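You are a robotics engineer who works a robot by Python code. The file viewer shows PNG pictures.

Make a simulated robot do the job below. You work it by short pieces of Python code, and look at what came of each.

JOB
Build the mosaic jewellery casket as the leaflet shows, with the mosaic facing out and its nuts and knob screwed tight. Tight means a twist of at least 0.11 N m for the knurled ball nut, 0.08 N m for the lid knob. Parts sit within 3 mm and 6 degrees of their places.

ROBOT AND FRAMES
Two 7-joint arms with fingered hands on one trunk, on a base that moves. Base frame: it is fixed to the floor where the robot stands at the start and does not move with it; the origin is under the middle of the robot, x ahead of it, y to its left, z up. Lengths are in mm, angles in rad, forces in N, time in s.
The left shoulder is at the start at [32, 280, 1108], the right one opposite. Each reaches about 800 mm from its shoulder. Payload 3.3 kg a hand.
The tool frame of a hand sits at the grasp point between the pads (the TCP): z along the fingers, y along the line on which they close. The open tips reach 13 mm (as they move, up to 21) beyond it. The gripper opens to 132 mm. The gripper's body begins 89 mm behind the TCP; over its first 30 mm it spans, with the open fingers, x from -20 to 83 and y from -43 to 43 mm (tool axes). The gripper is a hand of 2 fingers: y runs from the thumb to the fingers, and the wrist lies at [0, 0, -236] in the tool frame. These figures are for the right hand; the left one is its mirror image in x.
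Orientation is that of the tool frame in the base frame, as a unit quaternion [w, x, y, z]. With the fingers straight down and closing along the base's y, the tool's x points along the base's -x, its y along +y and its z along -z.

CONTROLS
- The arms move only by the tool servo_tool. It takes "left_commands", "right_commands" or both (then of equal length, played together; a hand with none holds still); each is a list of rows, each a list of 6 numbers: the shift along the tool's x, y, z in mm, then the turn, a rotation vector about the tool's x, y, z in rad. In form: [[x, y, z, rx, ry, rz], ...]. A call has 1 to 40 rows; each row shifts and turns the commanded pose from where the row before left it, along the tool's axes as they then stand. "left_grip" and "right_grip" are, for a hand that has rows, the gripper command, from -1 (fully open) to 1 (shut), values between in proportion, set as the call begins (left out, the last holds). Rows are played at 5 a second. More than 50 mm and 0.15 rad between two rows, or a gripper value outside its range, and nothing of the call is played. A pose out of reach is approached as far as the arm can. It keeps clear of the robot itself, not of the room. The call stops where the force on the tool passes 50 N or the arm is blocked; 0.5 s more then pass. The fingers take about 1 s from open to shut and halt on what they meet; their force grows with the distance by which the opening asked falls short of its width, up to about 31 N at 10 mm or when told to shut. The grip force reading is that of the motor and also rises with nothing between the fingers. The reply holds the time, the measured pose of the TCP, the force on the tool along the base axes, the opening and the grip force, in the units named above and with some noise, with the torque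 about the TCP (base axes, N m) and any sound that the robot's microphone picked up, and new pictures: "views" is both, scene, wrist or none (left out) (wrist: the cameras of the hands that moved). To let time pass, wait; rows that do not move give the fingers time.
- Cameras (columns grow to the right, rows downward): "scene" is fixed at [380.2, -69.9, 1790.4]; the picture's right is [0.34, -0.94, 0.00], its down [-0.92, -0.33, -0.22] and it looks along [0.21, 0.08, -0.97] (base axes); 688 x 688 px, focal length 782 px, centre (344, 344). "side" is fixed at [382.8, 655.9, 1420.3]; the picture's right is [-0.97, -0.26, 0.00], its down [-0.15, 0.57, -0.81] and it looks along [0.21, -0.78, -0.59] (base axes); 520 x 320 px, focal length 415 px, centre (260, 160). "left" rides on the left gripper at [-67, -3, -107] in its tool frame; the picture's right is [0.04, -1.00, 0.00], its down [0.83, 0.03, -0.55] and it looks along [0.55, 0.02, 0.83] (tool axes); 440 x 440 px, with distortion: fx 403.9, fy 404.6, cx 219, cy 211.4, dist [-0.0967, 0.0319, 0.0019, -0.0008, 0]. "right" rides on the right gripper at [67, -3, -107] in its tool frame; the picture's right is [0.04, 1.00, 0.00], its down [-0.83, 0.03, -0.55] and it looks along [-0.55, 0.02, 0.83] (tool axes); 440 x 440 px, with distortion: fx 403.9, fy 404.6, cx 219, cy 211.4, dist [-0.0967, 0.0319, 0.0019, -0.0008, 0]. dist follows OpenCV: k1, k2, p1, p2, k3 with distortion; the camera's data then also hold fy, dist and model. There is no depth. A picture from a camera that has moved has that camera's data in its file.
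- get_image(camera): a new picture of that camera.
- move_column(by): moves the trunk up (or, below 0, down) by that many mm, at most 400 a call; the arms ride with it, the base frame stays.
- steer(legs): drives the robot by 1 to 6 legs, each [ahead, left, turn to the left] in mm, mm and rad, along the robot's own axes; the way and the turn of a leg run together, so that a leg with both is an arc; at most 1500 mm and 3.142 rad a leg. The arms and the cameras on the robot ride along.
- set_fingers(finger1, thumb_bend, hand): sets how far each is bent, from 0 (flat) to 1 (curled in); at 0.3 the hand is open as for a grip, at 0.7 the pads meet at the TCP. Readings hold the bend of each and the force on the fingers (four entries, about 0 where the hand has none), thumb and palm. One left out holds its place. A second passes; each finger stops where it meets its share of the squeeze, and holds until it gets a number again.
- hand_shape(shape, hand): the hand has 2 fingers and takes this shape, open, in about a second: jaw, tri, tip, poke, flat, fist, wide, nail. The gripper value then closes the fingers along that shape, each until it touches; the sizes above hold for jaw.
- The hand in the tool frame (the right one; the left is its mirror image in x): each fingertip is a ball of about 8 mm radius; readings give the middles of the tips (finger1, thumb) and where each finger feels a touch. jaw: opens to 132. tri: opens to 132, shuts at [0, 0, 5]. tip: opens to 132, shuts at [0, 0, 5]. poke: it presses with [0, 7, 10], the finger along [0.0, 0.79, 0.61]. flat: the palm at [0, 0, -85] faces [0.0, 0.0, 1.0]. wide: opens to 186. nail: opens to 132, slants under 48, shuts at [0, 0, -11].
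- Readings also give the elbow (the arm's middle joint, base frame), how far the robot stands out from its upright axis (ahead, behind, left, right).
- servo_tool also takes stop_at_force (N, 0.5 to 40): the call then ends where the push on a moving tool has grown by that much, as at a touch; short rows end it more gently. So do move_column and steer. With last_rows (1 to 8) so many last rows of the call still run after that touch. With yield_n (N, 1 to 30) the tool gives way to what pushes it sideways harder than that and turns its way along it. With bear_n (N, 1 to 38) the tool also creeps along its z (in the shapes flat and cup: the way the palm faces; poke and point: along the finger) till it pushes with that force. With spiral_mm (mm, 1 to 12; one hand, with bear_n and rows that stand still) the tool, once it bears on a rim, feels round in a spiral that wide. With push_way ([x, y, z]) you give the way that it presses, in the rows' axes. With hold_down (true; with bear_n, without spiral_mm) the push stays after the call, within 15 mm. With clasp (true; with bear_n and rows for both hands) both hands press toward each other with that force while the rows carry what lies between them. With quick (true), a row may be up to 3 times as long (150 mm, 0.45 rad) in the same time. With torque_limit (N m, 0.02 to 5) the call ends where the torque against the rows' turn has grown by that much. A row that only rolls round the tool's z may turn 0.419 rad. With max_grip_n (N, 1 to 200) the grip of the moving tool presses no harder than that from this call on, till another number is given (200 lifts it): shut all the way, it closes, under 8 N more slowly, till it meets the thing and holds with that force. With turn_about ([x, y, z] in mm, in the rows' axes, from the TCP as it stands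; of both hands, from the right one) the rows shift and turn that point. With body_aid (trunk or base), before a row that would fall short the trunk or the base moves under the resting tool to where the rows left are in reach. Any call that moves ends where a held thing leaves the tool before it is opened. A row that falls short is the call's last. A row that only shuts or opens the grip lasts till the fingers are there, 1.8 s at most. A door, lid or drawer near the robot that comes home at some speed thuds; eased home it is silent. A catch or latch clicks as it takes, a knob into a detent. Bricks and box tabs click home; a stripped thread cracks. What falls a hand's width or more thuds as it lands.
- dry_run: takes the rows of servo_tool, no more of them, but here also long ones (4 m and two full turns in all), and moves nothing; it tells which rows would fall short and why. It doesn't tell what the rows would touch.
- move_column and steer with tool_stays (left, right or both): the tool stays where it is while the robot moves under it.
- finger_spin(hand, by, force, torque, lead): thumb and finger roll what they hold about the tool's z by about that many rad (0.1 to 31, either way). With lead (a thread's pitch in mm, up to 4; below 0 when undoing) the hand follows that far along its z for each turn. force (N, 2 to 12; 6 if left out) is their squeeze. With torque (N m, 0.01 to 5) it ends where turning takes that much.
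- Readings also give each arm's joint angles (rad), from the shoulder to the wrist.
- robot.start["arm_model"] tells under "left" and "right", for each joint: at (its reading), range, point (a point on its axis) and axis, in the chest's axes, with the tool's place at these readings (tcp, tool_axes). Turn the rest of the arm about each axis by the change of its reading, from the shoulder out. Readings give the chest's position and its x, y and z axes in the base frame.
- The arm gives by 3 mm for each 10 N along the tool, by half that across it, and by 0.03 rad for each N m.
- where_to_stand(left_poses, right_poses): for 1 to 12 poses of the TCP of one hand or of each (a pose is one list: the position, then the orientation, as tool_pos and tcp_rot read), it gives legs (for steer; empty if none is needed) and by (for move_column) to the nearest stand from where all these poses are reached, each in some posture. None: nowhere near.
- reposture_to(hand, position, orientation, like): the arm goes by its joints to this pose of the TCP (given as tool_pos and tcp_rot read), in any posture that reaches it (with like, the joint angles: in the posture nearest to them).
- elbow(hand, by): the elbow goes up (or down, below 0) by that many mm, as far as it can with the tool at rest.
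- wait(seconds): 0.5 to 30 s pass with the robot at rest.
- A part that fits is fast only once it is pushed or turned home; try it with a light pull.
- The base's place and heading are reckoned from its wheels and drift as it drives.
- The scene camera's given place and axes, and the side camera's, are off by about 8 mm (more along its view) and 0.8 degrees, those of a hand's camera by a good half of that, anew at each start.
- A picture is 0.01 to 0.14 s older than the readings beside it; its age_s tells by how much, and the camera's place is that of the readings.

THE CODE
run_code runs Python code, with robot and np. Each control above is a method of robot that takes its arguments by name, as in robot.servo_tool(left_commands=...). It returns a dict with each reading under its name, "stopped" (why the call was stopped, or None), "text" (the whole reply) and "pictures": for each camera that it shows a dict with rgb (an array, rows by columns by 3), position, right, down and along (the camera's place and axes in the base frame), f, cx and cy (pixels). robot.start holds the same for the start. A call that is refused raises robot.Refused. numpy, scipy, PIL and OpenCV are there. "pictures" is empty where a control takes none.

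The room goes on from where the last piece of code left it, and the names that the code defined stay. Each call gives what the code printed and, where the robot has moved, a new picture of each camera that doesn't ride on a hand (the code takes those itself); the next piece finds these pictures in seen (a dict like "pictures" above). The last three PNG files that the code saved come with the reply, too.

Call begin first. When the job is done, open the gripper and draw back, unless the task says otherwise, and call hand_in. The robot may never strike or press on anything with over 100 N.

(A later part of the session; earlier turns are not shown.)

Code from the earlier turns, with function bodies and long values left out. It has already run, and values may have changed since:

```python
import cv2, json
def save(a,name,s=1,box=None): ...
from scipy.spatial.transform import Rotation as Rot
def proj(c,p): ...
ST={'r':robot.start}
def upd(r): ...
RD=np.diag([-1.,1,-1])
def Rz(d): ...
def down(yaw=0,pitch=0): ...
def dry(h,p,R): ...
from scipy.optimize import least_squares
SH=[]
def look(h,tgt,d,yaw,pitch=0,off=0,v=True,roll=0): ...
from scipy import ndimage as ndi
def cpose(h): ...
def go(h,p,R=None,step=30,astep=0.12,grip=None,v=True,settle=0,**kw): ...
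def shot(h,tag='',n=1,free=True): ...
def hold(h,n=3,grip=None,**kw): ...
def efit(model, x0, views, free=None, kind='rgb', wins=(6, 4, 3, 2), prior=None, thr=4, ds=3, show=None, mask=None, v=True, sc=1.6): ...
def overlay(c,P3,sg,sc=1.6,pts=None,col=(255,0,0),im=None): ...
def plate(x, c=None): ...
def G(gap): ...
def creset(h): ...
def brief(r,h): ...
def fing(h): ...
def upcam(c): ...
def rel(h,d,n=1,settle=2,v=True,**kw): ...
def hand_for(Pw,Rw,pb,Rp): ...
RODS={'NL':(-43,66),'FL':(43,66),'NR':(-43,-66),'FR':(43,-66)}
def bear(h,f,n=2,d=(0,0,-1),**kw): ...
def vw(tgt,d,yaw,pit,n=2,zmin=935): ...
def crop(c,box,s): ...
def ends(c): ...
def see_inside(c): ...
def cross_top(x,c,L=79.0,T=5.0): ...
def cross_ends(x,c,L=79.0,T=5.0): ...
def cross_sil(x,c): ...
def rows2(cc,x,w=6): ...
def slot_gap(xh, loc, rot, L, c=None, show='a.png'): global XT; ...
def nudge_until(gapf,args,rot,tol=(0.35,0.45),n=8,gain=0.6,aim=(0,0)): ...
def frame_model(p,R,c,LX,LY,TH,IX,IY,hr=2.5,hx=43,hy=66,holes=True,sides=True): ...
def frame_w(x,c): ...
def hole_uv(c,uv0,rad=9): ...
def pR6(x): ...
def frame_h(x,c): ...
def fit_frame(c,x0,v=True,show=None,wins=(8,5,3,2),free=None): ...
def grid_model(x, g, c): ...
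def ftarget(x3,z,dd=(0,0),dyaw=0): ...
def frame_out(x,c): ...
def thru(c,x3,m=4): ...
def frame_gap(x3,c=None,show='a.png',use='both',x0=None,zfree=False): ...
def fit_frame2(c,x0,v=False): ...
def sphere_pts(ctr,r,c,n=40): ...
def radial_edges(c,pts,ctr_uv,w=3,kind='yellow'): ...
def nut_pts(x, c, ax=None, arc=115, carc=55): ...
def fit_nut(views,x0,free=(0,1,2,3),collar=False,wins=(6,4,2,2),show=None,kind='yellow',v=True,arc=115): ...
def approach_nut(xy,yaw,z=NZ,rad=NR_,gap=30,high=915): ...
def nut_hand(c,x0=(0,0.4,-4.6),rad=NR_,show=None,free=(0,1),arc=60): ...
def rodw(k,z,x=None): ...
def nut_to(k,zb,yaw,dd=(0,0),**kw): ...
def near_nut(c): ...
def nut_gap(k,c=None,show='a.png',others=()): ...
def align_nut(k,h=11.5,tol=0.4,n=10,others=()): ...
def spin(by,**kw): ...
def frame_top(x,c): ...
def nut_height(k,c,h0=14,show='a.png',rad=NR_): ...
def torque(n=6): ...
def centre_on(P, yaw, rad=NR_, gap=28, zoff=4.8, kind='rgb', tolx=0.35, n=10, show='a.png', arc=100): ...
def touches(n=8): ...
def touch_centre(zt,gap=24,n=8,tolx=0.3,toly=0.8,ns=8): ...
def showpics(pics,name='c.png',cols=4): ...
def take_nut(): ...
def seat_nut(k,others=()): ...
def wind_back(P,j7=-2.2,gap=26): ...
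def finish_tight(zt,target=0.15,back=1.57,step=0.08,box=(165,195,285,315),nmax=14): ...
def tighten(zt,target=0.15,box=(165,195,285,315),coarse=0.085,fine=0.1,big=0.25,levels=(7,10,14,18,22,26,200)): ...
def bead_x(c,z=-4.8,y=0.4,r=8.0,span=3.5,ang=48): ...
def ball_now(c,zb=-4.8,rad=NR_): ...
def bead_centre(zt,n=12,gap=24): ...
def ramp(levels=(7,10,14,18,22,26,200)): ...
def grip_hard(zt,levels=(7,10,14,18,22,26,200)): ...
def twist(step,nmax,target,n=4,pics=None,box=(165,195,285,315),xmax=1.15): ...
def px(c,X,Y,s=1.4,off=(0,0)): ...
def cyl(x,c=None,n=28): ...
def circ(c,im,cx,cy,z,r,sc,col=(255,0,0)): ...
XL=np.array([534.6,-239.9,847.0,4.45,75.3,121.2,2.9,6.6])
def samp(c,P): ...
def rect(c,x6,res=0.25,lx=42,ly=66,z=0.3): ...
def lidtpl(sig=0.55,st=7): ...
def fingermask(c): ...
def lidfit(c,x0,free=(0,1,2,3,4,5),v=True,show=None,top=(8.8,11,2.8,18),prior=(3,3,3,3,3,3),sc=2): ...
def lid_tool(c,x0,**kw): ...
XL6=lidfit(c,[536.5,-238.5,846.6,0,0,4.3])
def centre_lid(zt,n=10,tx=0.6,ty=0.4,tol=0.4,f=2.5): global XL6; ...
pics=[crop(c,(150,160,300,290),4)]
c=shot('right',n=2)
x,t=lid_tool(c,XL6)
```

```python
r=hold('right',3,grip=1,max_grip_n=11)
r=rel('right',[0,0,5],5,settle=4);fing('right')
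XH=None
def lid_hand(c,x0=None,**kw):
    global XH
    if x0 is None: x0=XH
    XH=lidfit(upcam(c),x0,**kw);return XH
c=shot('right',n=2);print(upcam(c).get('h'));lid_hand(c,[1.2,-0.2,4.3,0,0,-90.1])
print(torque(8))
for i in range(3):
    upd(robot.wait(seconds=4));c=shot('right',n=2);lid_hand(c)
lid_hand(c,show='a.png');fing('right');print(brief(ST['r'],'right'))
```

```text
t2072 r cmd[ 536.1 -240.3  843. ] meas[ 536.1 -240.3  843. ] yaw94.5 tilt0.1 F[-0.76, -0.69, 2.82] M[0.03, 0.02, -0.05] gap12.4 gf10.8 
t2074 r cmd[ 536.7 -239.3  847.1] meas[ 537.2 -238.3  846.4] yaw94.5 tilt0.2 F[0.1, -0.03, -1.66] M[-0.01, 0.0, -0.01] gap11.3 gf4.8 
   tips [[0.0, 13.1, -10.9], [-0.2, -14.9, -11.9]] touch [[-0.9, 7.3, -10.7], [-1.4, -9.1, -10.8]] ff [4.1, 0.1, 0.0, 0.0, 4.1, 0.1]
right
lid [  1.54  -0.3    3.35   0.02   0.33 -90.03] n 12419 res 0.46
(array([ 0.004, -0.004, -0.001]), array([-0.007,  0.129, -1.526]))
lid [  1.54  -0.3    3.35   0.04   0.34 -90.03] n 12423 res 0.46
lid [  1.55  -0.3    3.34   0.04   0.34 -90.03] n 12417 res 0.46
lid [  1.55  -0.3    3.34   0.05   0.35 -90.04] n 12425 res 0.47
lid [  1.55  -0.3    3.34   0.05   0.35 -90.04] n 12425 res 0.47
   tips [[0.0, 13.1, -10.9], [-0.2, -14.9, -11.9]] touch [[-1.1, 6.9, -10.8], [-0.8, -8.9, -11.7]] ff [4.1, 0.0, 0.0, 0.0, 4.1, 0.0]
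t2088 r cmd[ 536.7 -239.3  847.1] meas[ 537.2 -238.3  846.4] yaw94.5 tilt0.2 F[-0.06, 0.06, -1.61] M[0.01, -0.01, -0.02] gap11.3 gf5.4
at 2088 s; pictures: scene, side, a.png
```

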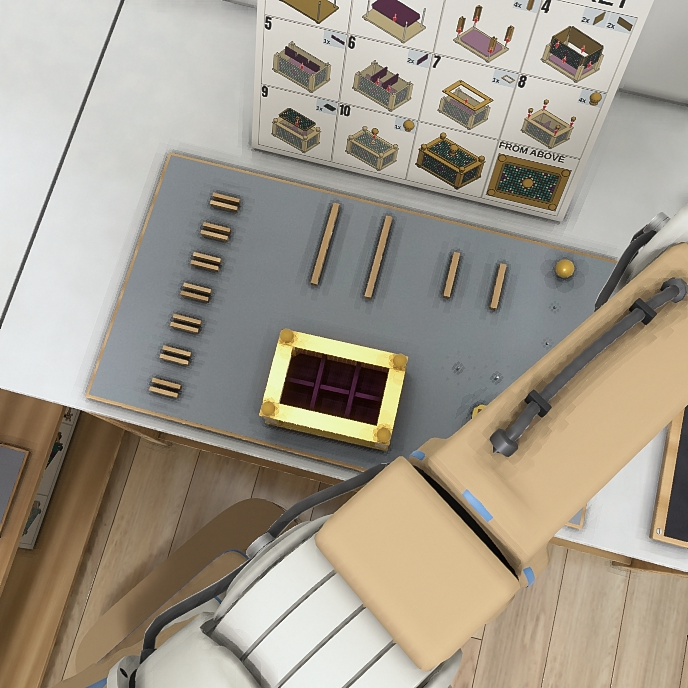

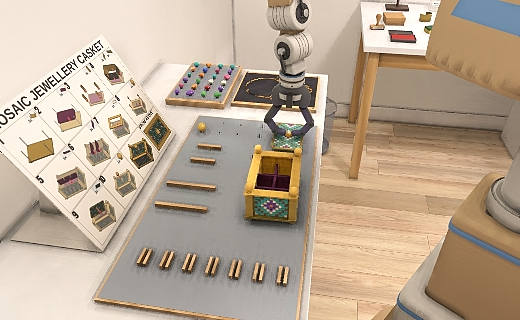

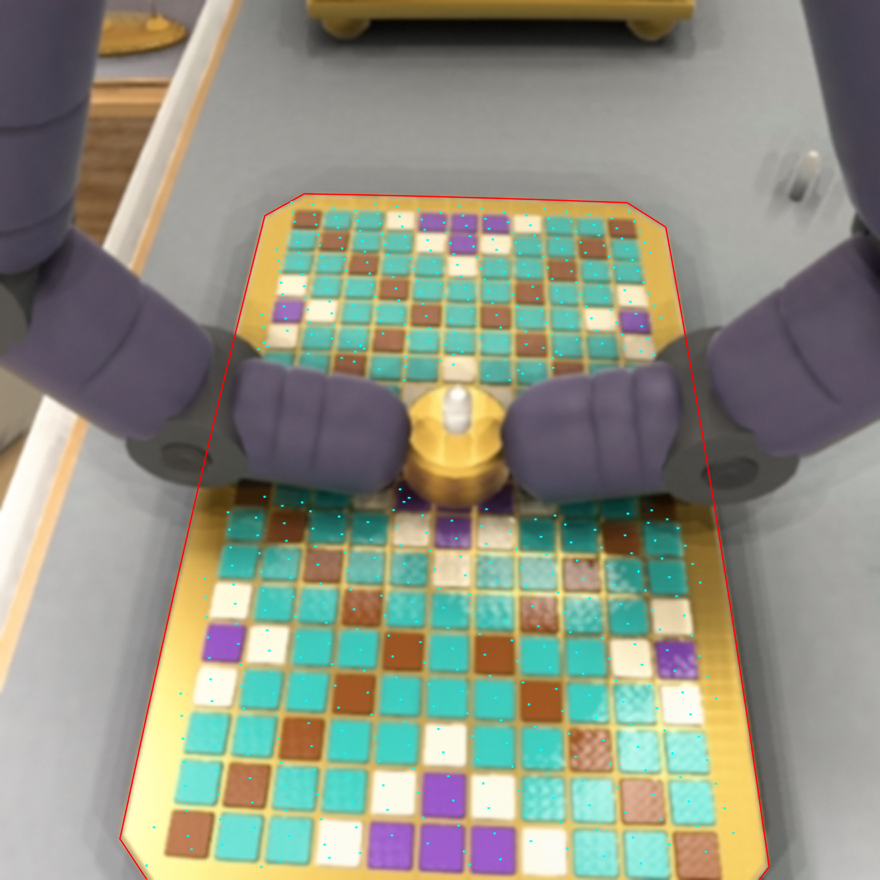

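```python
r=rel('right',[0,0,10],5,settle=2);c=shot('right',n=2);lid_hand(c)
p,R=cpose('right');r=go('right',[p[0],p[1],938],step=5,settle=3);fing('right')
c=shot('right',n=2);lid_hand(c,show='a.png');print(torque(6))
print(dry('right',[525.5,-11.3,938],down(96.7)))
```

```text
t2090 r cmd[ 536.5 -239.2  856.8] meas[ 536.3 -239.2  856.2] yaw94.5 tilt0.2 F[0.13, -0.18, -1.32] M[0.01, 0.02, 0.02] gap10.2 gf11.0 
lid [  1.69  -0.3    3.35  -0.86  -0.12 -89.46] n 12367 res 0.46
t2094 r cmd[ 536.5 -239.3  938.3] meas[ 536.6 -239.6  939.1] yaw94.5 tilt0.2 F[0.46, -0.05, -1.31] M[0.0, -0.01, 0.0] gap10.1 gf10.9 
   tips [[0.2, 12.1, -10.7], [-0.4, -15.4, -11.5]] touch [[-0.9, 7.1, -9.0], [-1.4, -9.3, -10.9]] ff [8.8, 0.0, 0.0, 0.1, 8.9, 0.1]
lid [  1.69  -0.28   3.33  -1.11  -0.2  -89.5 ] n 12318 res 0.47
(array([-0.01 ,  0.   ,  0.003]), array([ 0.013,  0.133, -1.535]))
every row is in reach
right fingertips at the last pose, as now bent (base frame): [[513.0, -13.0, 948.0], [540.0, -10.0, 948.0]]
at 2096 s; pictures: scene, side, a.png
```

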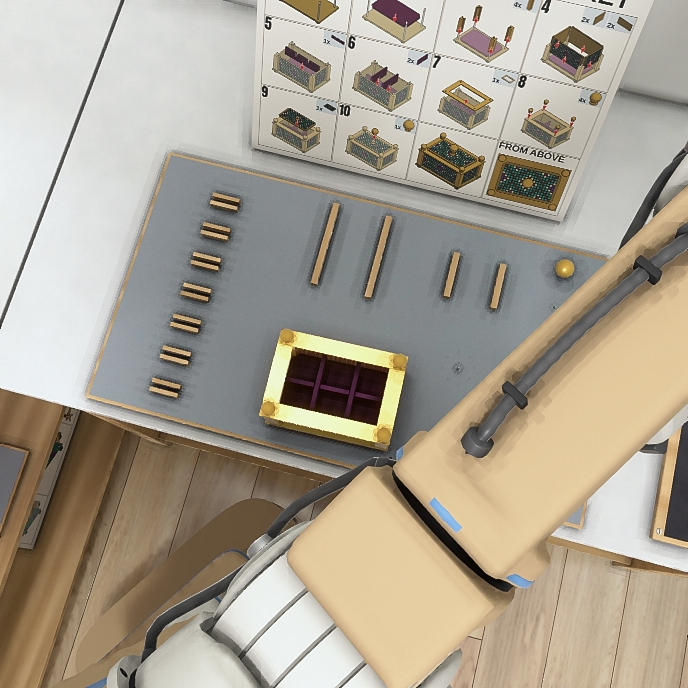

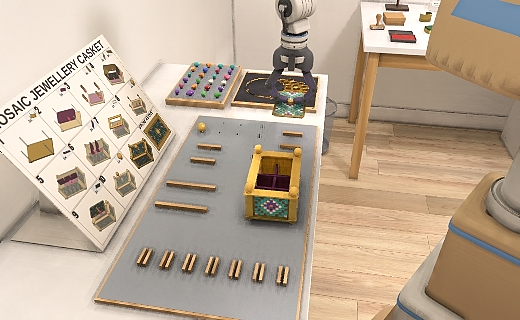

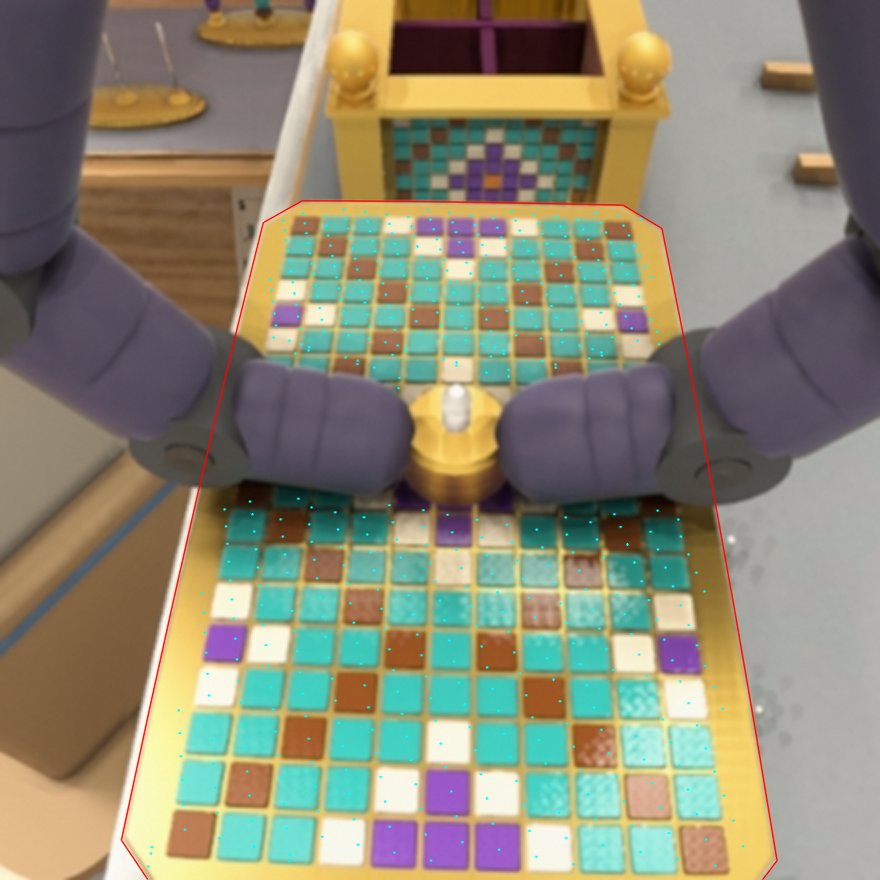

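```python
XF=np.array([526.0,-11.0,901.66,6.65])
def lid_to(ztop,dd=(0,0),xf=None,level=True,**kw):
    xf=XF if xf is None else xf
    pb,Rp=pR6(XH)
    if not level: Rp=Rz(XH[5])
    p,R=hand_for([xf[0]+dd[0],xf[1]+dd[1],ztop],Rz(xf[3]),pb,Rp);return go('right',p,R,**kw)
r=lid_to(942,level=False,step=8,astep=0.03,settle=3,stop_at_force=None) if False else lid_to(942,level=False,step=8,astep=0.03,settle=3)
c=shot('right',n=2);lid_hand(c);fing('right')
save(overlay(c,*frame_top(XF,c),sc=2.4),'a.png');print(ST['r']['right_joint angles'])
```

```text
t2102 r cmd[525.6 -12.9 938.7] meas[524.7 -13.6 938.7] yaw96.5 tilt0.3 F[-0.03, -0.2, -1.4] M[0.04, 0.02, 0.01] gap10.1 gf11.9 
lid [  1.79  -0.22   3.25  -1.71  -0.54 -89.66] n 12293 res 0.40
   tips [[0.2, 12.1, -10.7], [0.4, -13.6, -11.3]] touch [[-0.6, 6.9, -10.3], [-1.0, -8.9, -11.0]] ff [8.7, 0.0, 0.0, 0.0, 8.7, 0.0]
[0.25, 1.339, -0.819, 2.197, -1.229, -0.515, 0.038]
at 2103 s; pictures: scene, side, a.png
```

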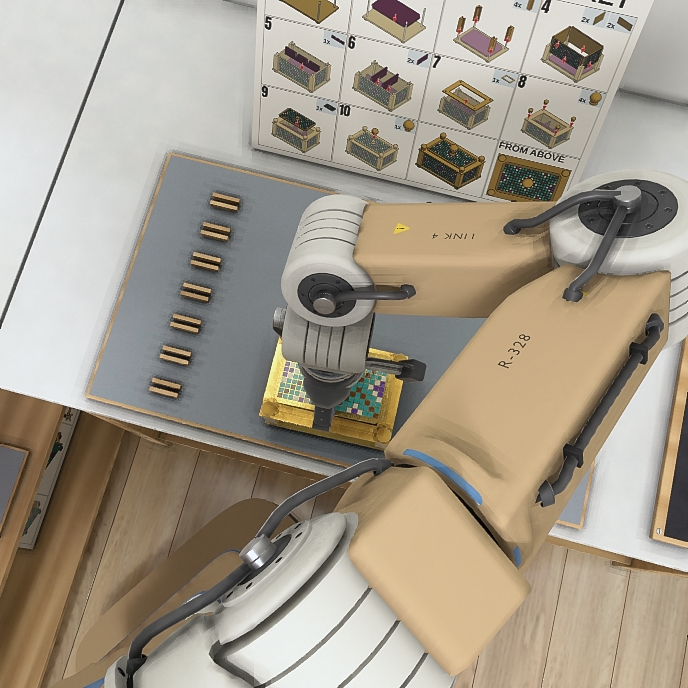

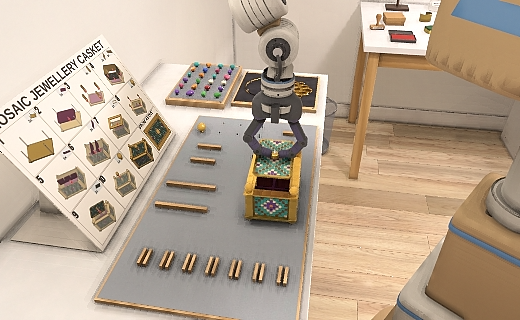

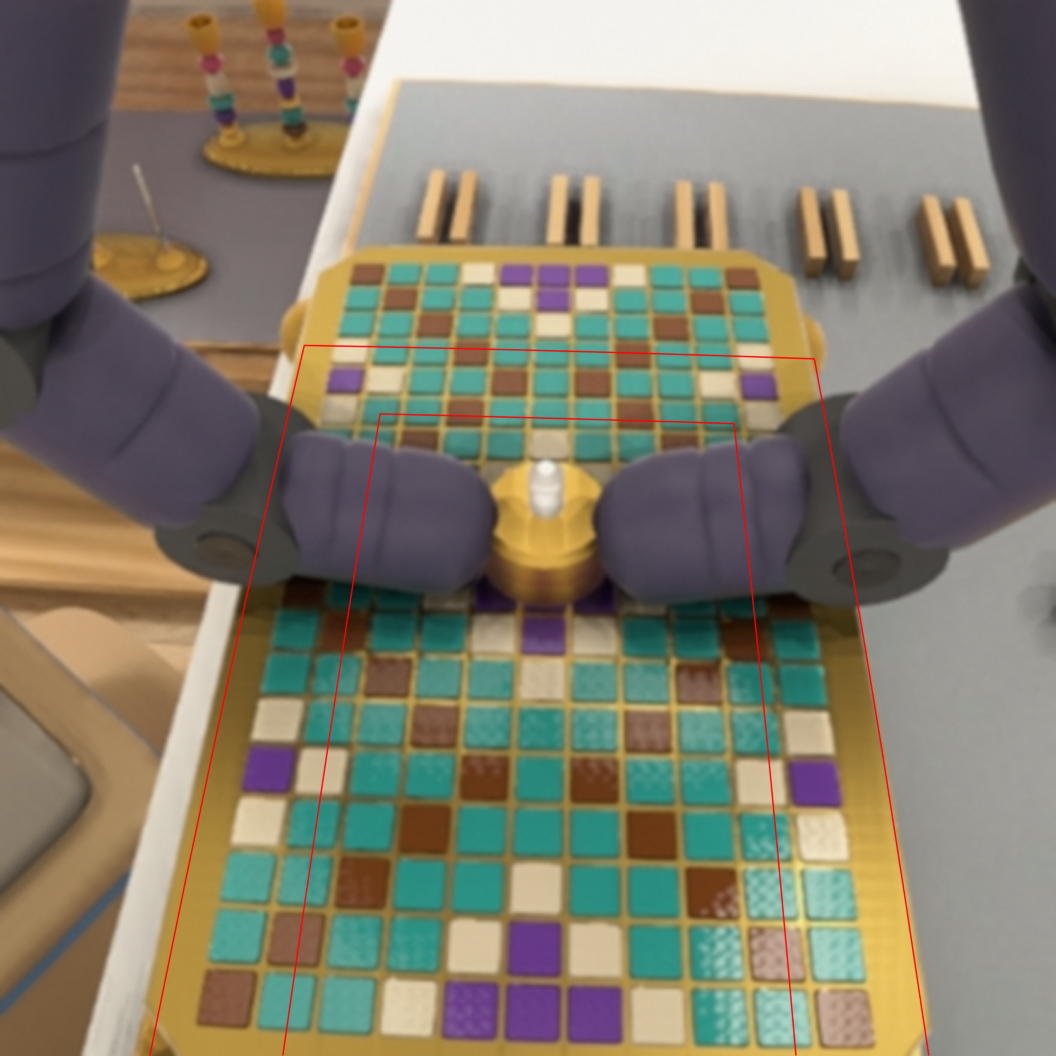

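```python
def cask(x,c):
    P,sg=frame_top(x,c);P=list(P[:8]);sg=list(sg[:4])
    for k in RODS:
        q=rodw(k,x[2]+11.0,x);S,_=sphere_pts(q,8.0,c,12);n=len(P);P+=list(S);sg+=[(n+i,n+(i+1)%12) for i in range(12)]
    return np.array(P),sg
def cask_fit(c,xl=None,x0=None,free=(0,1,3),show=None,wins=(6,4,2,2),v=True):
    # xl: lid pose in the world (6), to mask it out
    x0=XF if x0 is None else x0;m=fingermask(c).astype(np.uint8)
    if xl is not None:
        p,R=pR6(xl);Q=plate(np.r_[0,0,0,0,XL[4:]])[0];Q=np.vstack([Q[i]+np.outer(np.linspace(0,1,6),Q[(i+1)%8]-Q[i]) for i in range(8)])@R.T+p
        u=proj(c,Q);mm=np.zeros_like(m);cv2.fillConvexPoly(mm,cv2.convexHull(np.clip(u,-200,640).round().astype(np.int32)),1);m|=ndi.binary_dilation(mm,iterations=3).astype(np.uint8)
    def inner(x,u,p):
        # drop edge points behind nuts and the nuts' lower arcs (brass on brass)
        for k in RODS:
            q=rodw(k,x[2]+11,x);uq=proj(c,q);rr=8*404/np.linalg.norm(q-c['position']);d=np.linalg.norm(u-uq)
            if p[2]<x[2]+0.5 and d<rr+4:return False
        return True
    # circles as short chords are too coarse: use radial points instead
    x=np.array(x0,float);free=list(free)
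    for w in wins:
        P,sg=frame_top(x,c);E=[]
        for i,j in sg[:4]:
            for t in np.linspace(0.02,0.98,60):E.append((0,i,j,t))
        for k in RODS:
            for a in range(36):E.append((1,k,a,0))
        def pts(x,dt=0):
            P,_=frame_top(x,c);S={k:sphere_pts(rodw(k,x[2]+11.0,x),8.0,c,36)[0] for k in RODS}
            return np.array([P[e[1]]+(e[3]+dt*0.01)*(P[e[2]]-P[e[1]]) if e[0]==0 else (S[e[1]][e[2]] if not dt else S[e[1]][e[2]]+(S[e[1]][(e[2]+1)%36]-S[e[1]][e[2]-1])*0.1) for e in E])
        pp=pts(x);u=proj(c,pp);t=proj(c,pts(x,1))-u;t/=np.linalg.norm(t,axis=1)[:,None];n=np.c_[-t[:,1],t[:,0]]
        f=cv2.GaussianBlur(c['rgb'].astype(np.float32),(0,0),0.6);f=((f[...,0]+f[...,1])/2-f[...,2])/(f.sum(2)/3+20)*150
        o=np.arange(-w-0.5,w+0.51,0.25);S=u[:,None]+o[None,:,None]*n[:,None];pr=ndi.map_coordinates(f,[S[...,1],S[...,0]],order=1,mode='nearest')
        g=ndi.gaussian_filter1d(abs(pr[:,4:]-pr[:,:-4]),1.5,axis=1,mode='nearest');mi=g.argmax(1);oo=o[2:-2];ui=np.clip(u.round().astype(int),0,439)
        ok=(mi>0)&(mi<len(oo)-1)&(g.max(1)>14)&(u.min(1)>4)&(u.max(1)<435)&(m[ui[:,1],ui[:,0]]==0)&np.array([inner(x,a,b) for a,b in zip(u,pp)])
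        ok&=pr.min(1)<55      # one side must be other than brass
        q=u+oo[mi][:,None]*n
        def fun(y):
            xx=x.copy();xx[free]=y;return np.r_[((proj(c,pts(xx))-q)*n).sum(1)[ok],(y-np.array(x0)[free])*0.2]
        s=least_squares(fun,x[free],loss='soft_l1',f_scale=0.5,diff_step=1e-5);x[free]=s.x
    if v:print('casket',np.round(x,2),'n',ok[:240].sum(),ok[240:].sum(),'res %.2f'%np.median(abs(s.fun)))
    if show: save(overlay(c,*cask(x,c),sc=2.4,pts=q[ok]),show)
    return x
def lid_world(c):
    pb,Rp=pR6(XH);Ru=c['Rt']@RD;return np.r_[c['tcp']+Ru@pb,Rot.from_matrix(Ru@Rp).as_euler('xyz',degrees=True)]
def lid_gap(show='a.png',v=True):
    c=shot('right',n=2);lid_hand(c,v=False);xl=lid_world(c);x=cask_fit(c,xl,show=show,v=v)
    d=np.r_[Rz(x[3]).T@(xl[:3]-x[:3]),xl[3],xl[4],xl[5]-x[3]];print('lid rel frame',np.round(d,2));return d,x,c
r=lid_to(919,level=True,step=3,astep=0.01,settle=3,stop_at_force=2.5)
d,x,c=lid_gap();print(XH)
```

```text
t2105 r cmd[526.1 -12.9 915.7] meas[526.9 -13.6 915.5] yaw96.3 tilt1.9 F[0.11, 0.29, -1.32] M[-0.01, 0.0, 0.01] gap10.1 gf11.0 
casket [524.69 -11.63 901.66   6.64] n 47 29 res 0.74
lid rel frame [ 1.97 -0.3  17.18  0.04 -0.    0.11]
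[  1.797  -0.217   3.238  -1.848  -0.564 -89.691]
at 2105 s; pictures: scene, side, a.png
```

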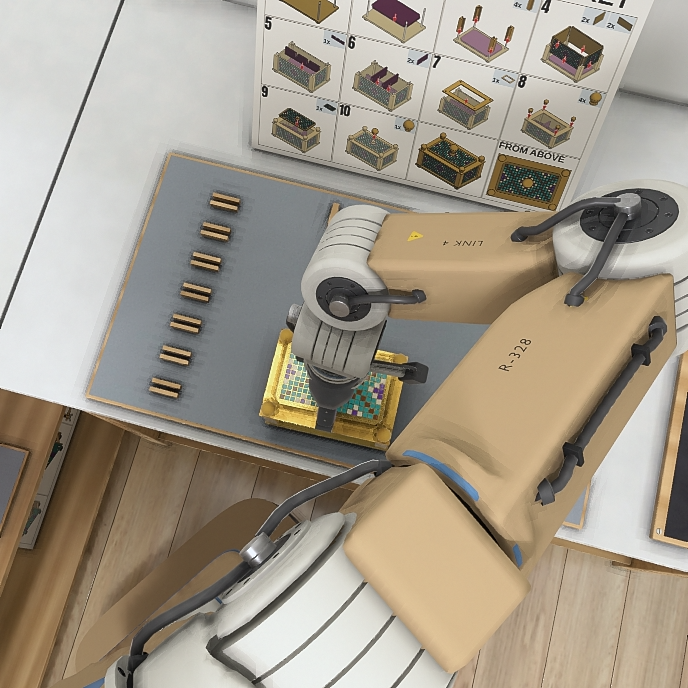

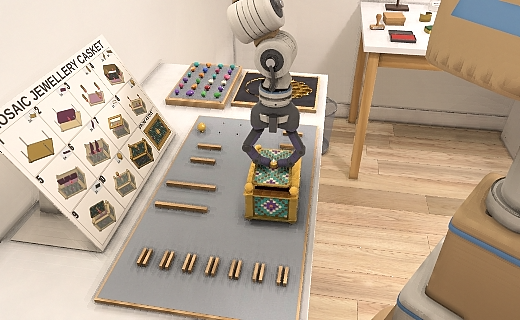

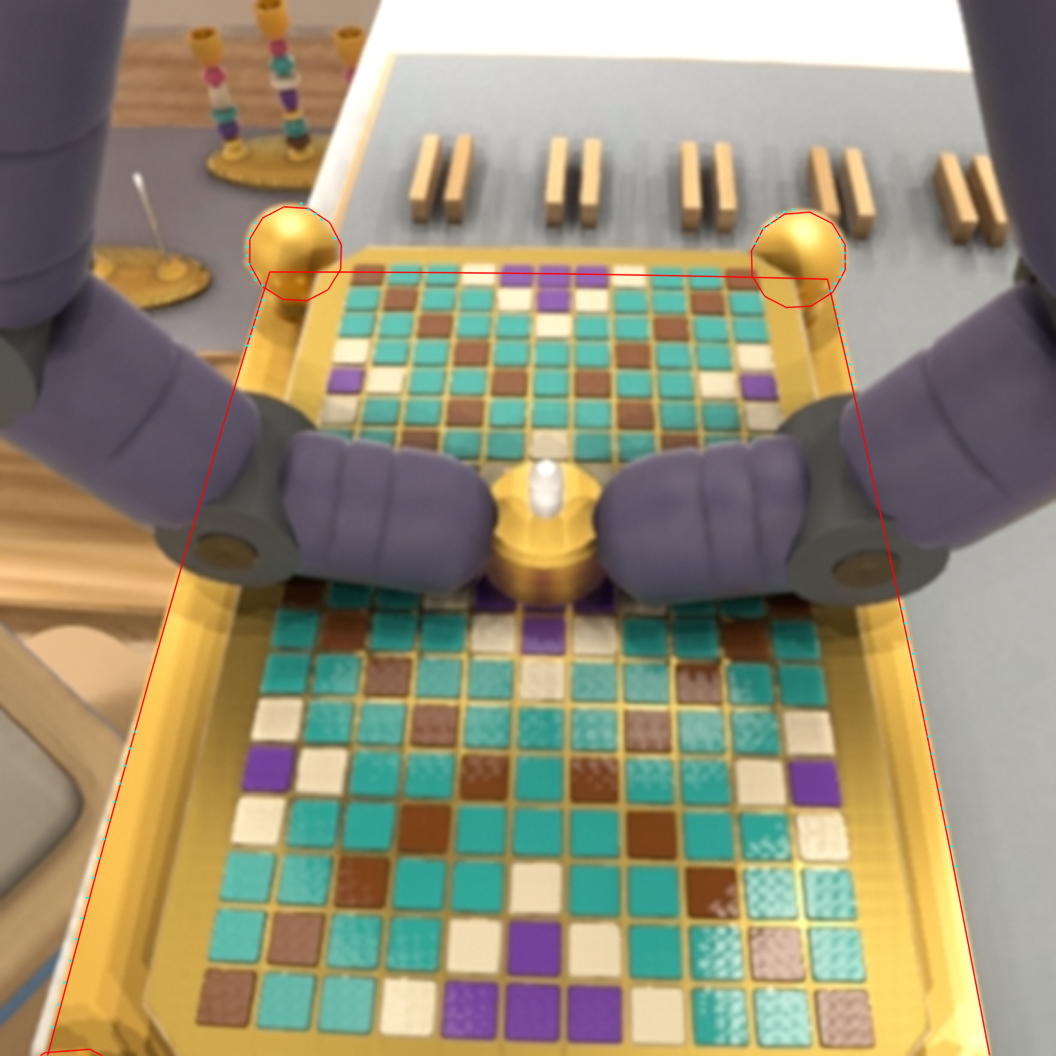

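```python
def align_lid(h,n=8,tol=0.35):
    for i in range(n+1):
        d,x,c=lid_gap(v=False)
        if (np.hypot(*d[:2])<tol and abs(d[2]-h)<1.0) or i==n:break
        g=0.65 if np.hypot(*d[:2])<1.5 else 0.85;dz=(h-d[2])*(0.9 if abs(d[2]-h)>2 else 0.5)
        r=rel('right',Rz(x[3])@[-d[0]*g,-d[1]*g,dz+0.25*(-1)**i],max(1,int(abs(dz)/2)),stop_at_force=2.5,v=False)
        if r['stopped']:break
    return d,x,c
d,x,c=align_lid(11.0);print(torque(4),XH)
```

```text
lid rel frame [ 1.97 -0.38 17.18  0.04 -0.01  0.12]
lid rel frame [ 0.35  0.49 11.31 -0.12  0.11  0.16]
lid rel frame [ 0.46  0.55 11.2  -0.13  0.1   0.18]
lid rel frame [-0.16  0.41 11.23 -0.14  0.1   0.2 ]
lid rel frame [-0.11  0.62 11.1  -0.13  0.1   0.18]
lid rel frame [-0.12  0.49 11.17 -0.14  0.1   0.17]
lid rel frame [-0.55 -0.99 11.46 -0.08 -0.04  0.2 ]
lid rel frame [-0.45 -1.08 10.6  -0.03 -0.02 -0.11]
lid rel frame [-0.59  0.32 11.24  0.01 -0.03  0.11]
(array([ 0.007, -0.007,  0.   ]), array([ 0.09 , -0.025, -1.18 ])) [  1.801  -0.221   3.234  -1.927  -0.587 -89.706]
at 2113 s; pictures: scene, side, a.png
```

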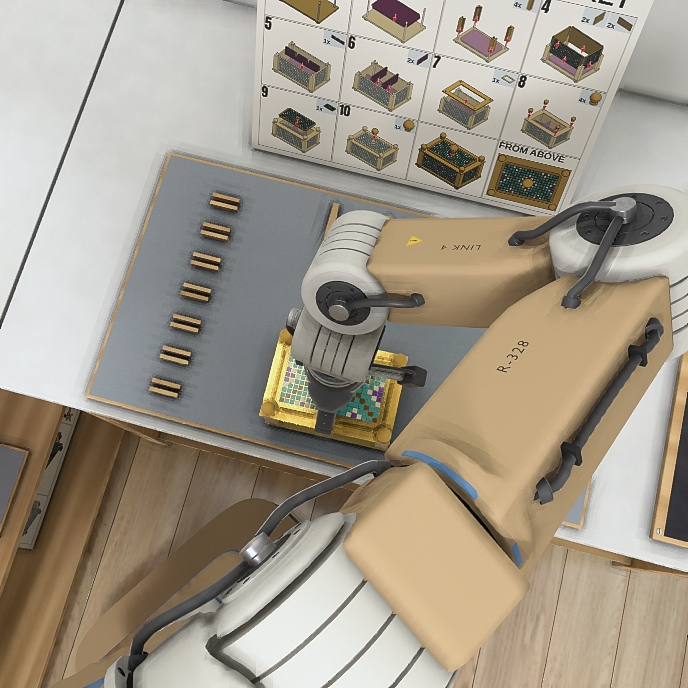

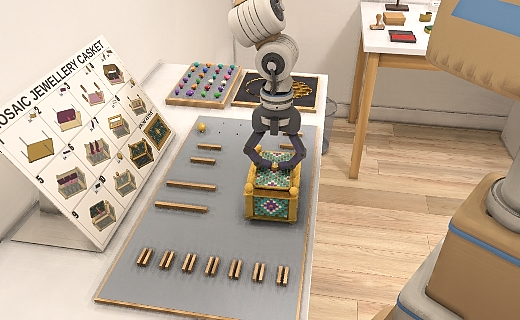

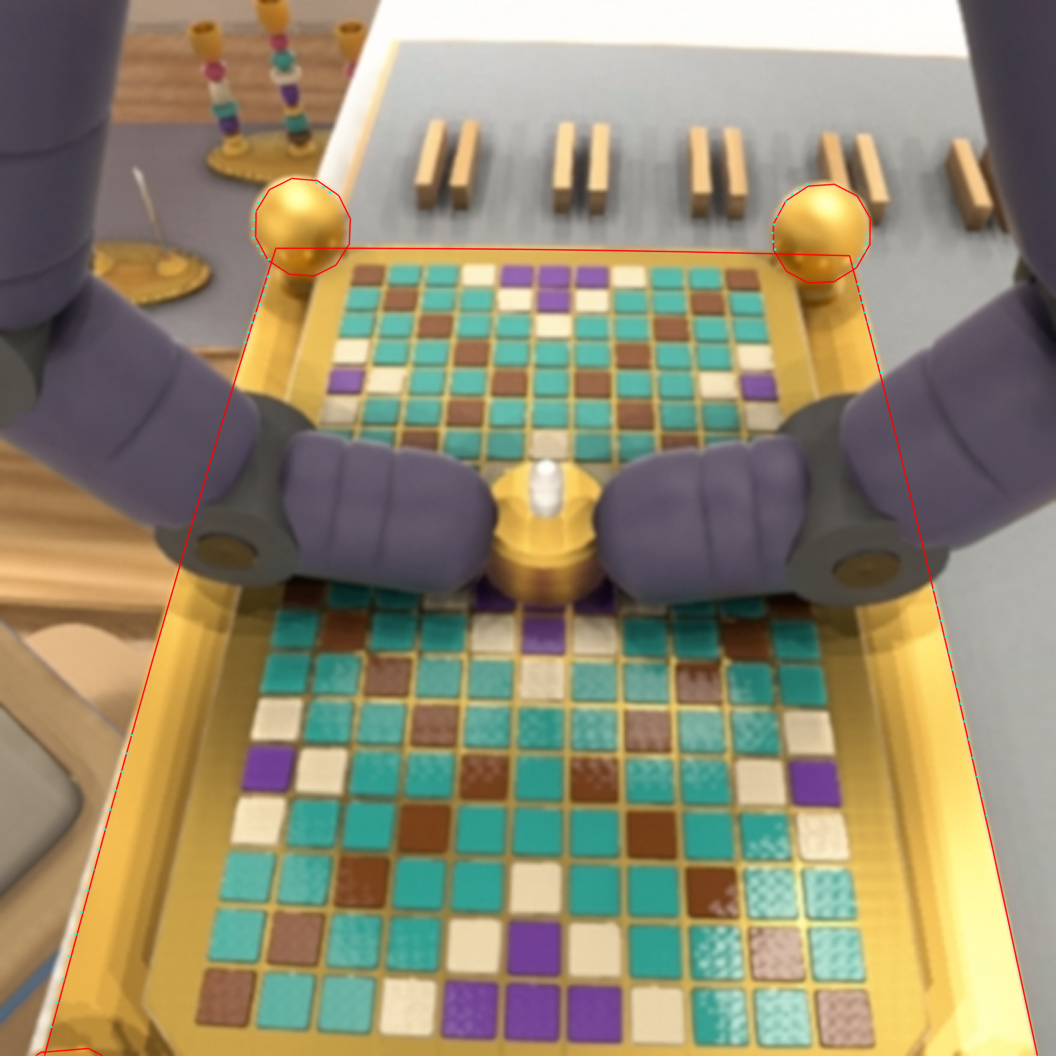

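```python
for i in range(3):
    r=bear('right',2.0,10);r=hold('right',3);F=np.array(r['right_mean force']);d,x,c=lid_gap();print(XH)
    if F[2]>-0.6:break
fing('right')
```

```text
t2115 r cmd[524.2 -12.9 904.4] meas[524.2 -12.9 904.4] yaw96.3 tilt2.0 F[0.17, -0.12, -1.31] M[0.0, -0.01, -0.03] gap10.0 gf10.4 
t2116 r cmd[524.2 -12.9 904.4] meas[524.2 -12.9 904.4] yaw96.3 tilt1.9 F[0.17, -0.48, -1.33] M[0.02, 0.0, -0.02] gap9.5 gf11.0 
casket [525.02 -10.4  901.66   6.61] n 80 14 res 0.19
lid rel frame [-0.72 -0.7   4.96 -0.02  0.04 -0.18]
[  1.882  -0.531   2.566  -1.813  -0.447 -89.949]
t2118 r cmd[524.3 -12.9 903.8] meas[524.3 -12.9 903.8] yaw96.3 tilt2.0 F[-0.28, -0.2, 0.47] M[-0.01, -0.02, -0.01] gap9.6 gf11.3 
t2118 r cmd[524.3 -12.9 903.8] meas[524.3 -12.9 903.8] yaw96.3 tilt2.0 F[-0.66, -0.41, 0.7] M[-0.02, -0.02, 0.01] gap9.6 gf11.5 
casket [524.94 -10.16 901.66   6.62] n 77 14 res 0.18
lid rel frame [-0.46 -0.88  4.81 -0.01 -0.09 -0.13]
[  1.877  -0.468   2.667  -1.855  -0.714 -89.956]
   tips [[0.2, 12.1, -10.7], [0.4, -13.6, -11.3]] touch [[-1.6, 6.9, -4.1], [-2.6, -8.2, -3.7]] ff [9.1, 0.0, 0.1, 0.0, 8.5, 0.0]
at 2119 s; pictures: scene, side, a.png
```

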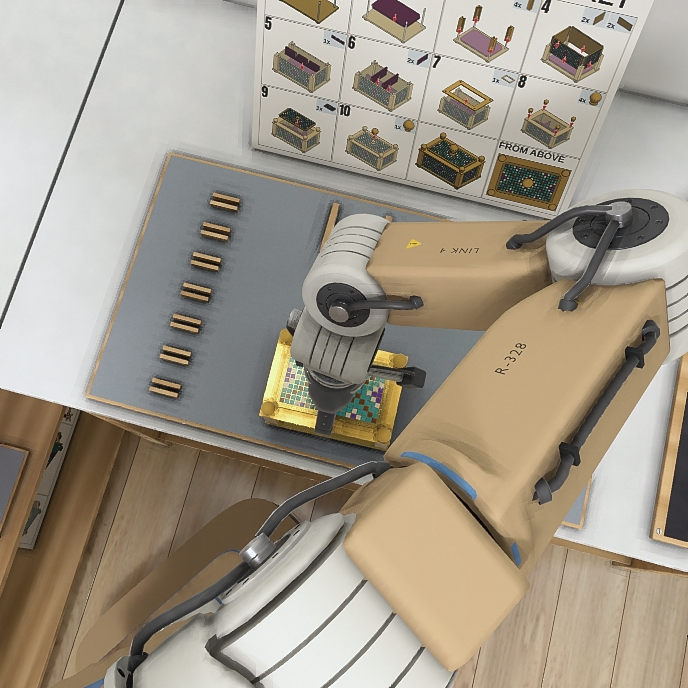

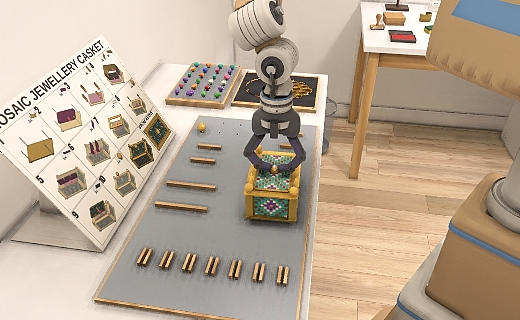

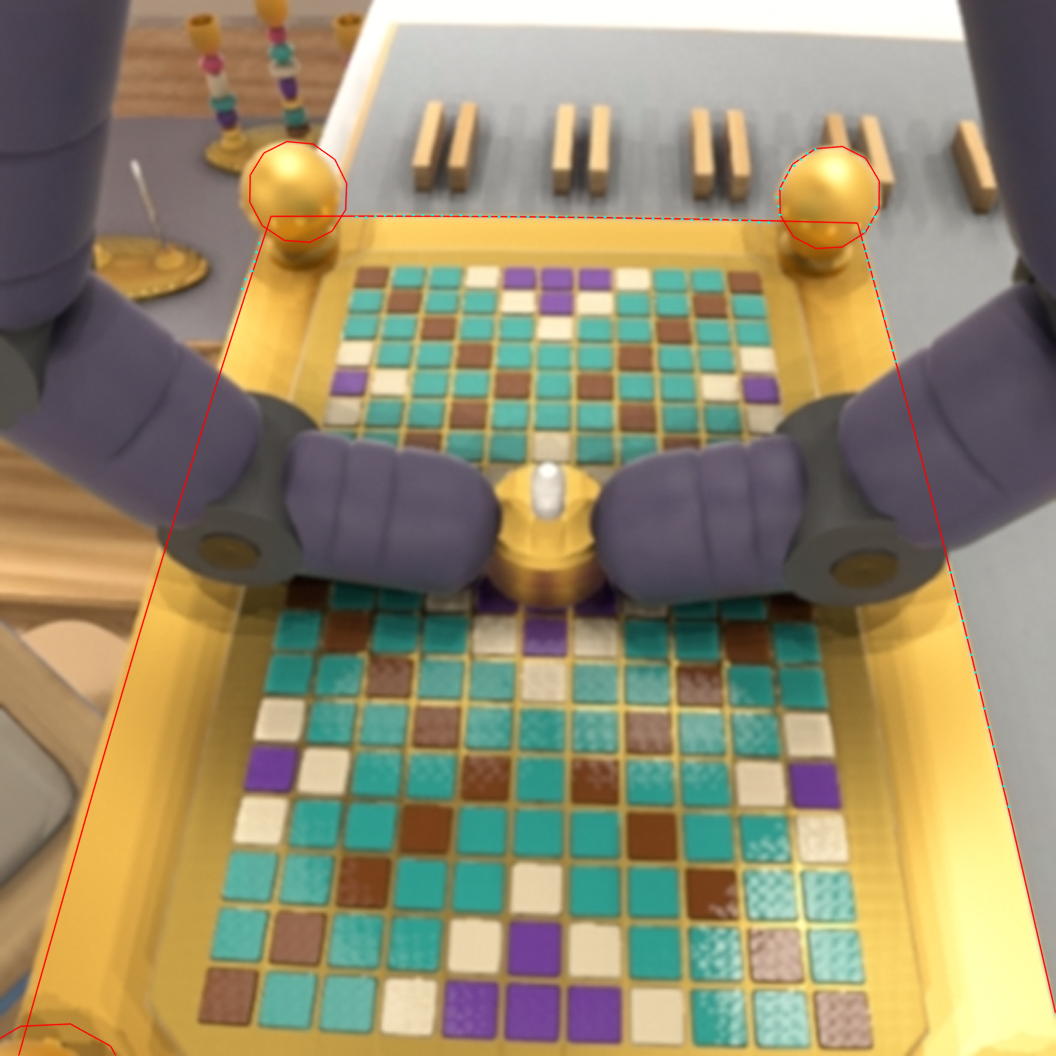

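```python
def frame_out(x,c):
    P,sg=frame_top(x,c);return P,sg[:4]
def fr_fit(c,x0=None,free=(0,1,2,3),show=None,v=True,extra_mask=None):
    x0=XF if x0 is None else x0;fm=fingermask(c);us=[(proj(c,q),8*404/np.linalg.norm(q-c['position'])) for q in[rodw(k,x0[2]+h,x0) for k in RODS for h in(5,11)]]
    mk=lambda c_,u,p: not fm[int(u[1]),int(u[0])] and all(np.linalg.norm(u-a)>r+5 for a,r in us)
    return efit(frame_out,x0,[c],kind='rgb',free=list(free),wins=(7,4,2,2),ds=1.5,thr=5,mask=mk,show=show,v=v,sc=2.4)
c=shot('right',n=3);lid_hand(c);xl=lid_world(c);x=fr_fit(c,show='a.png');print(xl,c['tcp'],Rz(x[3]).T@(xl[:3]-x[:3]))
for cc in SH[-12::3]:
    x=fr_fit(cc,v=False);print(x,cc['tcp'])
```

```text
lid [  1.88  -0.47   2.67  -1.85  -0.71 -89.96] n 12298 res 0.40
fit [524.698 -11.539 902.644   6.412] n [446] med res 0.08
[524.584 -11.089 906.472  -0.011  -0.087   6.492] [524.292 -12.924 903.752] [-0.062  0.46   3.828]
[524.516 -10.202 902.401   6.472] [526.622 -13.403 915.545]
[524.387 -11.966 902.178   6.3  ] [524.161 -13.164 909.602]
[525.21  -10.788 902.401   6.432] [524.725 -13.553 909.832]
[524.785 -11.7   902.607   6.348] [524.038 -13.028 903.997]
at 2119 s; pictures: a.png
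```

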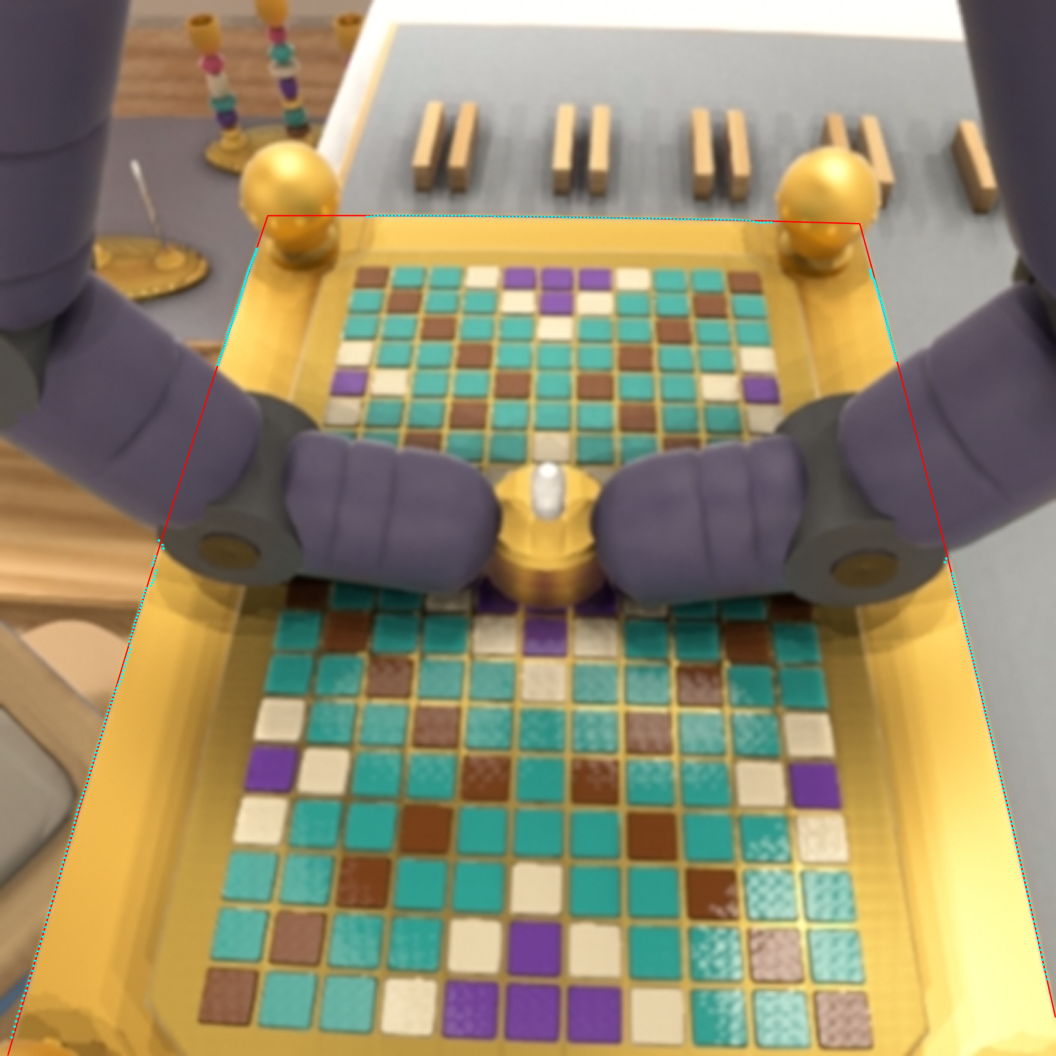

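```python
r=hold('right',5,grip=G(30),max_grip_n=5);creset('right')
r=rel('right',[0,0,6],3);r=rel('right',[0,0,40],4)
XF=np.array([524.8,-11.3,902.3,6.45]);XL6=np.array([524.7,-11.0,906,0,0,6.45])
def lid_seat(c,show=None):
    x=fr_fit(c,v=False);xl=lidfit(c,XL6,v=False);print('frame',np.round(x,2),'lid rel',np.round(np.r_[Rz(x[3]).T@(xl[:3]-x[:3]),xl[3:5],xl[5]-x[3]],2));return x,xl
c=shot('right',n=3);lid_seat(c);save(crop(c,(0,0,440,440),2.4),'a.png')
r=upd(robot.hand_shape(shape='tip',hand='right'));creset('right')
for tgt,d,yaw,pit in [([532,-75,904],90,96,30),([532,-75,904],90,96,24),([532,-75,904],120,96,35),([532,-75,904],90,96,40),([565,-8,904],70,186,25),([565,-8,904],70,186,35)]:
    p,R=look('right',tgt,d,yaw,pit);print(p,dry('right',p,R)[:120])
```

```text
t2120 r cmd[524.3 -12.9 903.8] meas[524.3 -12.9 903.8] yaw96.3 tilt2.0 F[-0.07, -0.1, 0.22] M[0.03, 0.01, 0.0] gap29.1 gf0.1 
t2122 r cmd[524.1 -12.6 908.7] meas[523.9 -12.3 908. ] yaw96.3 tilt2.0 F[-0.37, -0.41, 0.36] M[-0.01, 0.01, 0.01] gap29.2 gf0.0 
t2123 r cmd[524.1 -12.2 948.9] meas[524.1 -11.5 949.2] yaw96.3 tilt2.0 F[0.06, -0.21, 0.16] M[0.0, 0.01, -0.03] gap29.2 gf0.1 
frame [525.11 -11.86 900.69   6.22] lid rel [-0.16  0.56  3.96 -0.14 -0.14  0.17]
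[ 542.409 -174.031  950.432] every row is in reach
right fingertips at the last pose, as now bent (base frame): [[470.0, -180.0, 944.0], [615.0, -166
[ 541.844 -168.662  960.587] every row is in reach
right fingertips at the last pose, as now bent (base frame): [[469.0, -176.0, 954.0], [614.0, -161
[ 546.286 -210.923  954.795] every row is in reach
right fingertips at the last pose, as now bent (base frame): [[474.0, -217.0, 949.0], [619.0, -202
[ 543.093 -180.546  932.436] every row is in reach
right fingertips at the last pose, as now bent (base frame): [[470.0, -186.0, 927.0], [616.0, -172
[639.326  -0.188 946.387] every row is in reach
right fingertips at the last pose, as now bent (base frame): [[645.0, -75.0, 940.0], [630.0, 70.0,
[645.517   0.463 932.765] every row is in reach
right fingertips at the last pose, as now bent (base frame): [[650.0, -74.0, 927.0], [635.0, 71.0,
at 2124 s; pictures: scene, side, a.png
```

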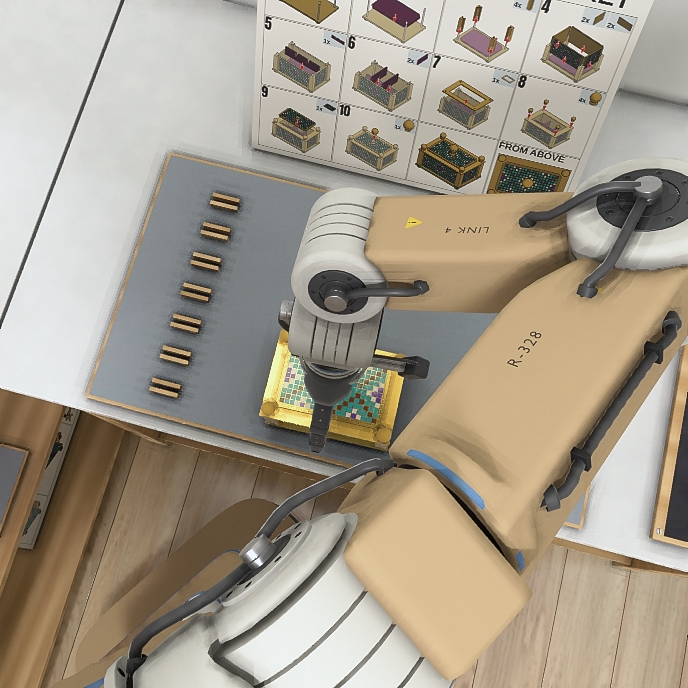

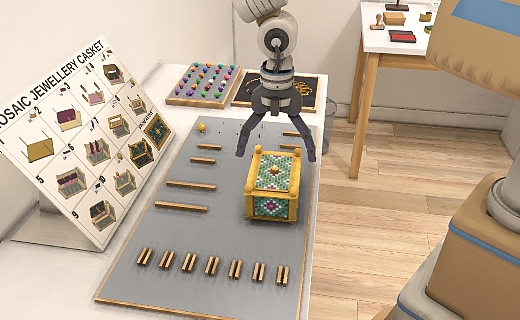

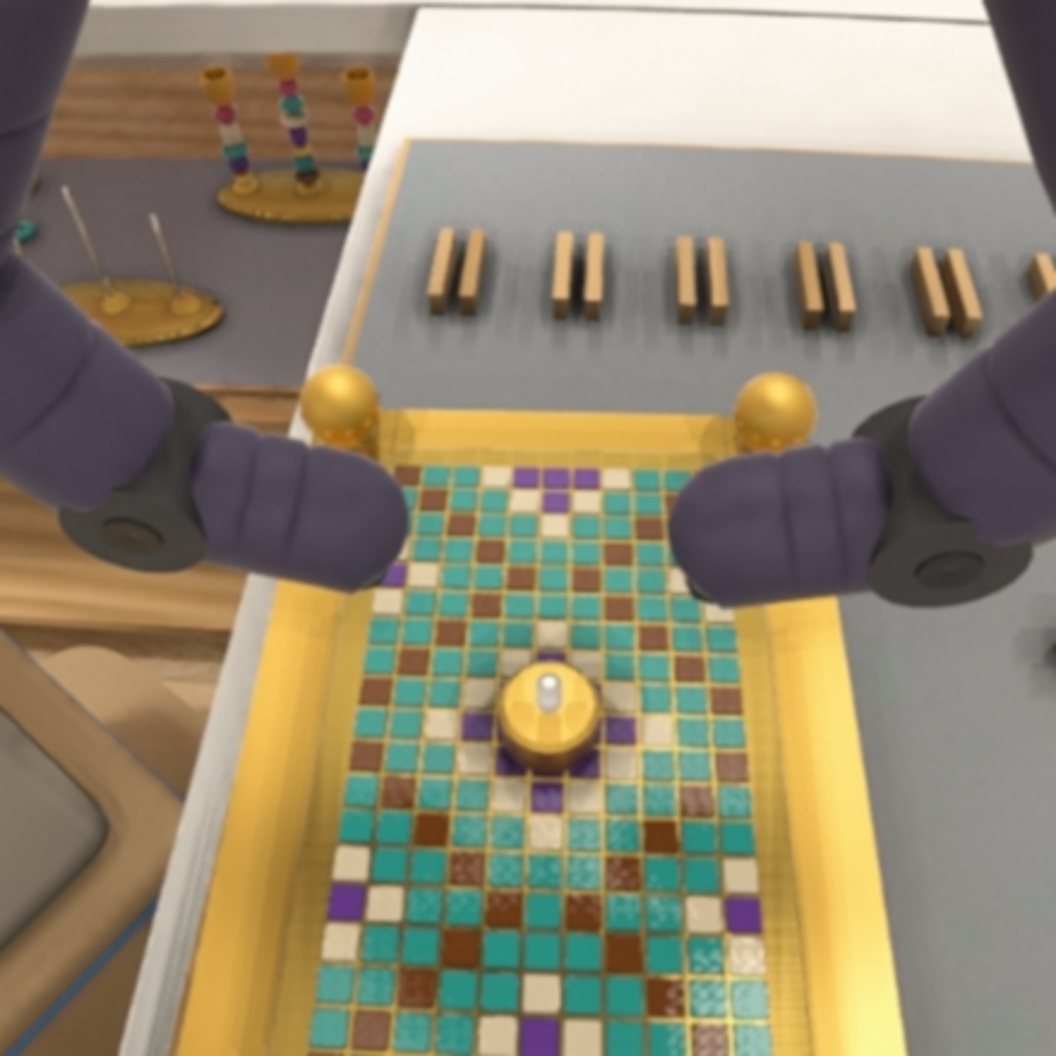

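```python
p,R=cpose('right');go('right',[530,-100,975],step=20,v=False)
c=vw([532,-75,904],90,96,40,n=4,zmin=925)
print(ST['r']['right_joint angles']);lid_seat(c);save(crop(c,(80,100,360,300),5),'a.png');cs1=c
```

```text
[-0.154, 1.456, -2.042, 1.44, 1.239, 0.337, -0.447]
frame [523.48 -16.67 904.39   6.28] lid rel [ 1.37 15.61 -0.57  0.09  0.05  0.12]
at 2127 s; pictures: scene, side, a.png
```

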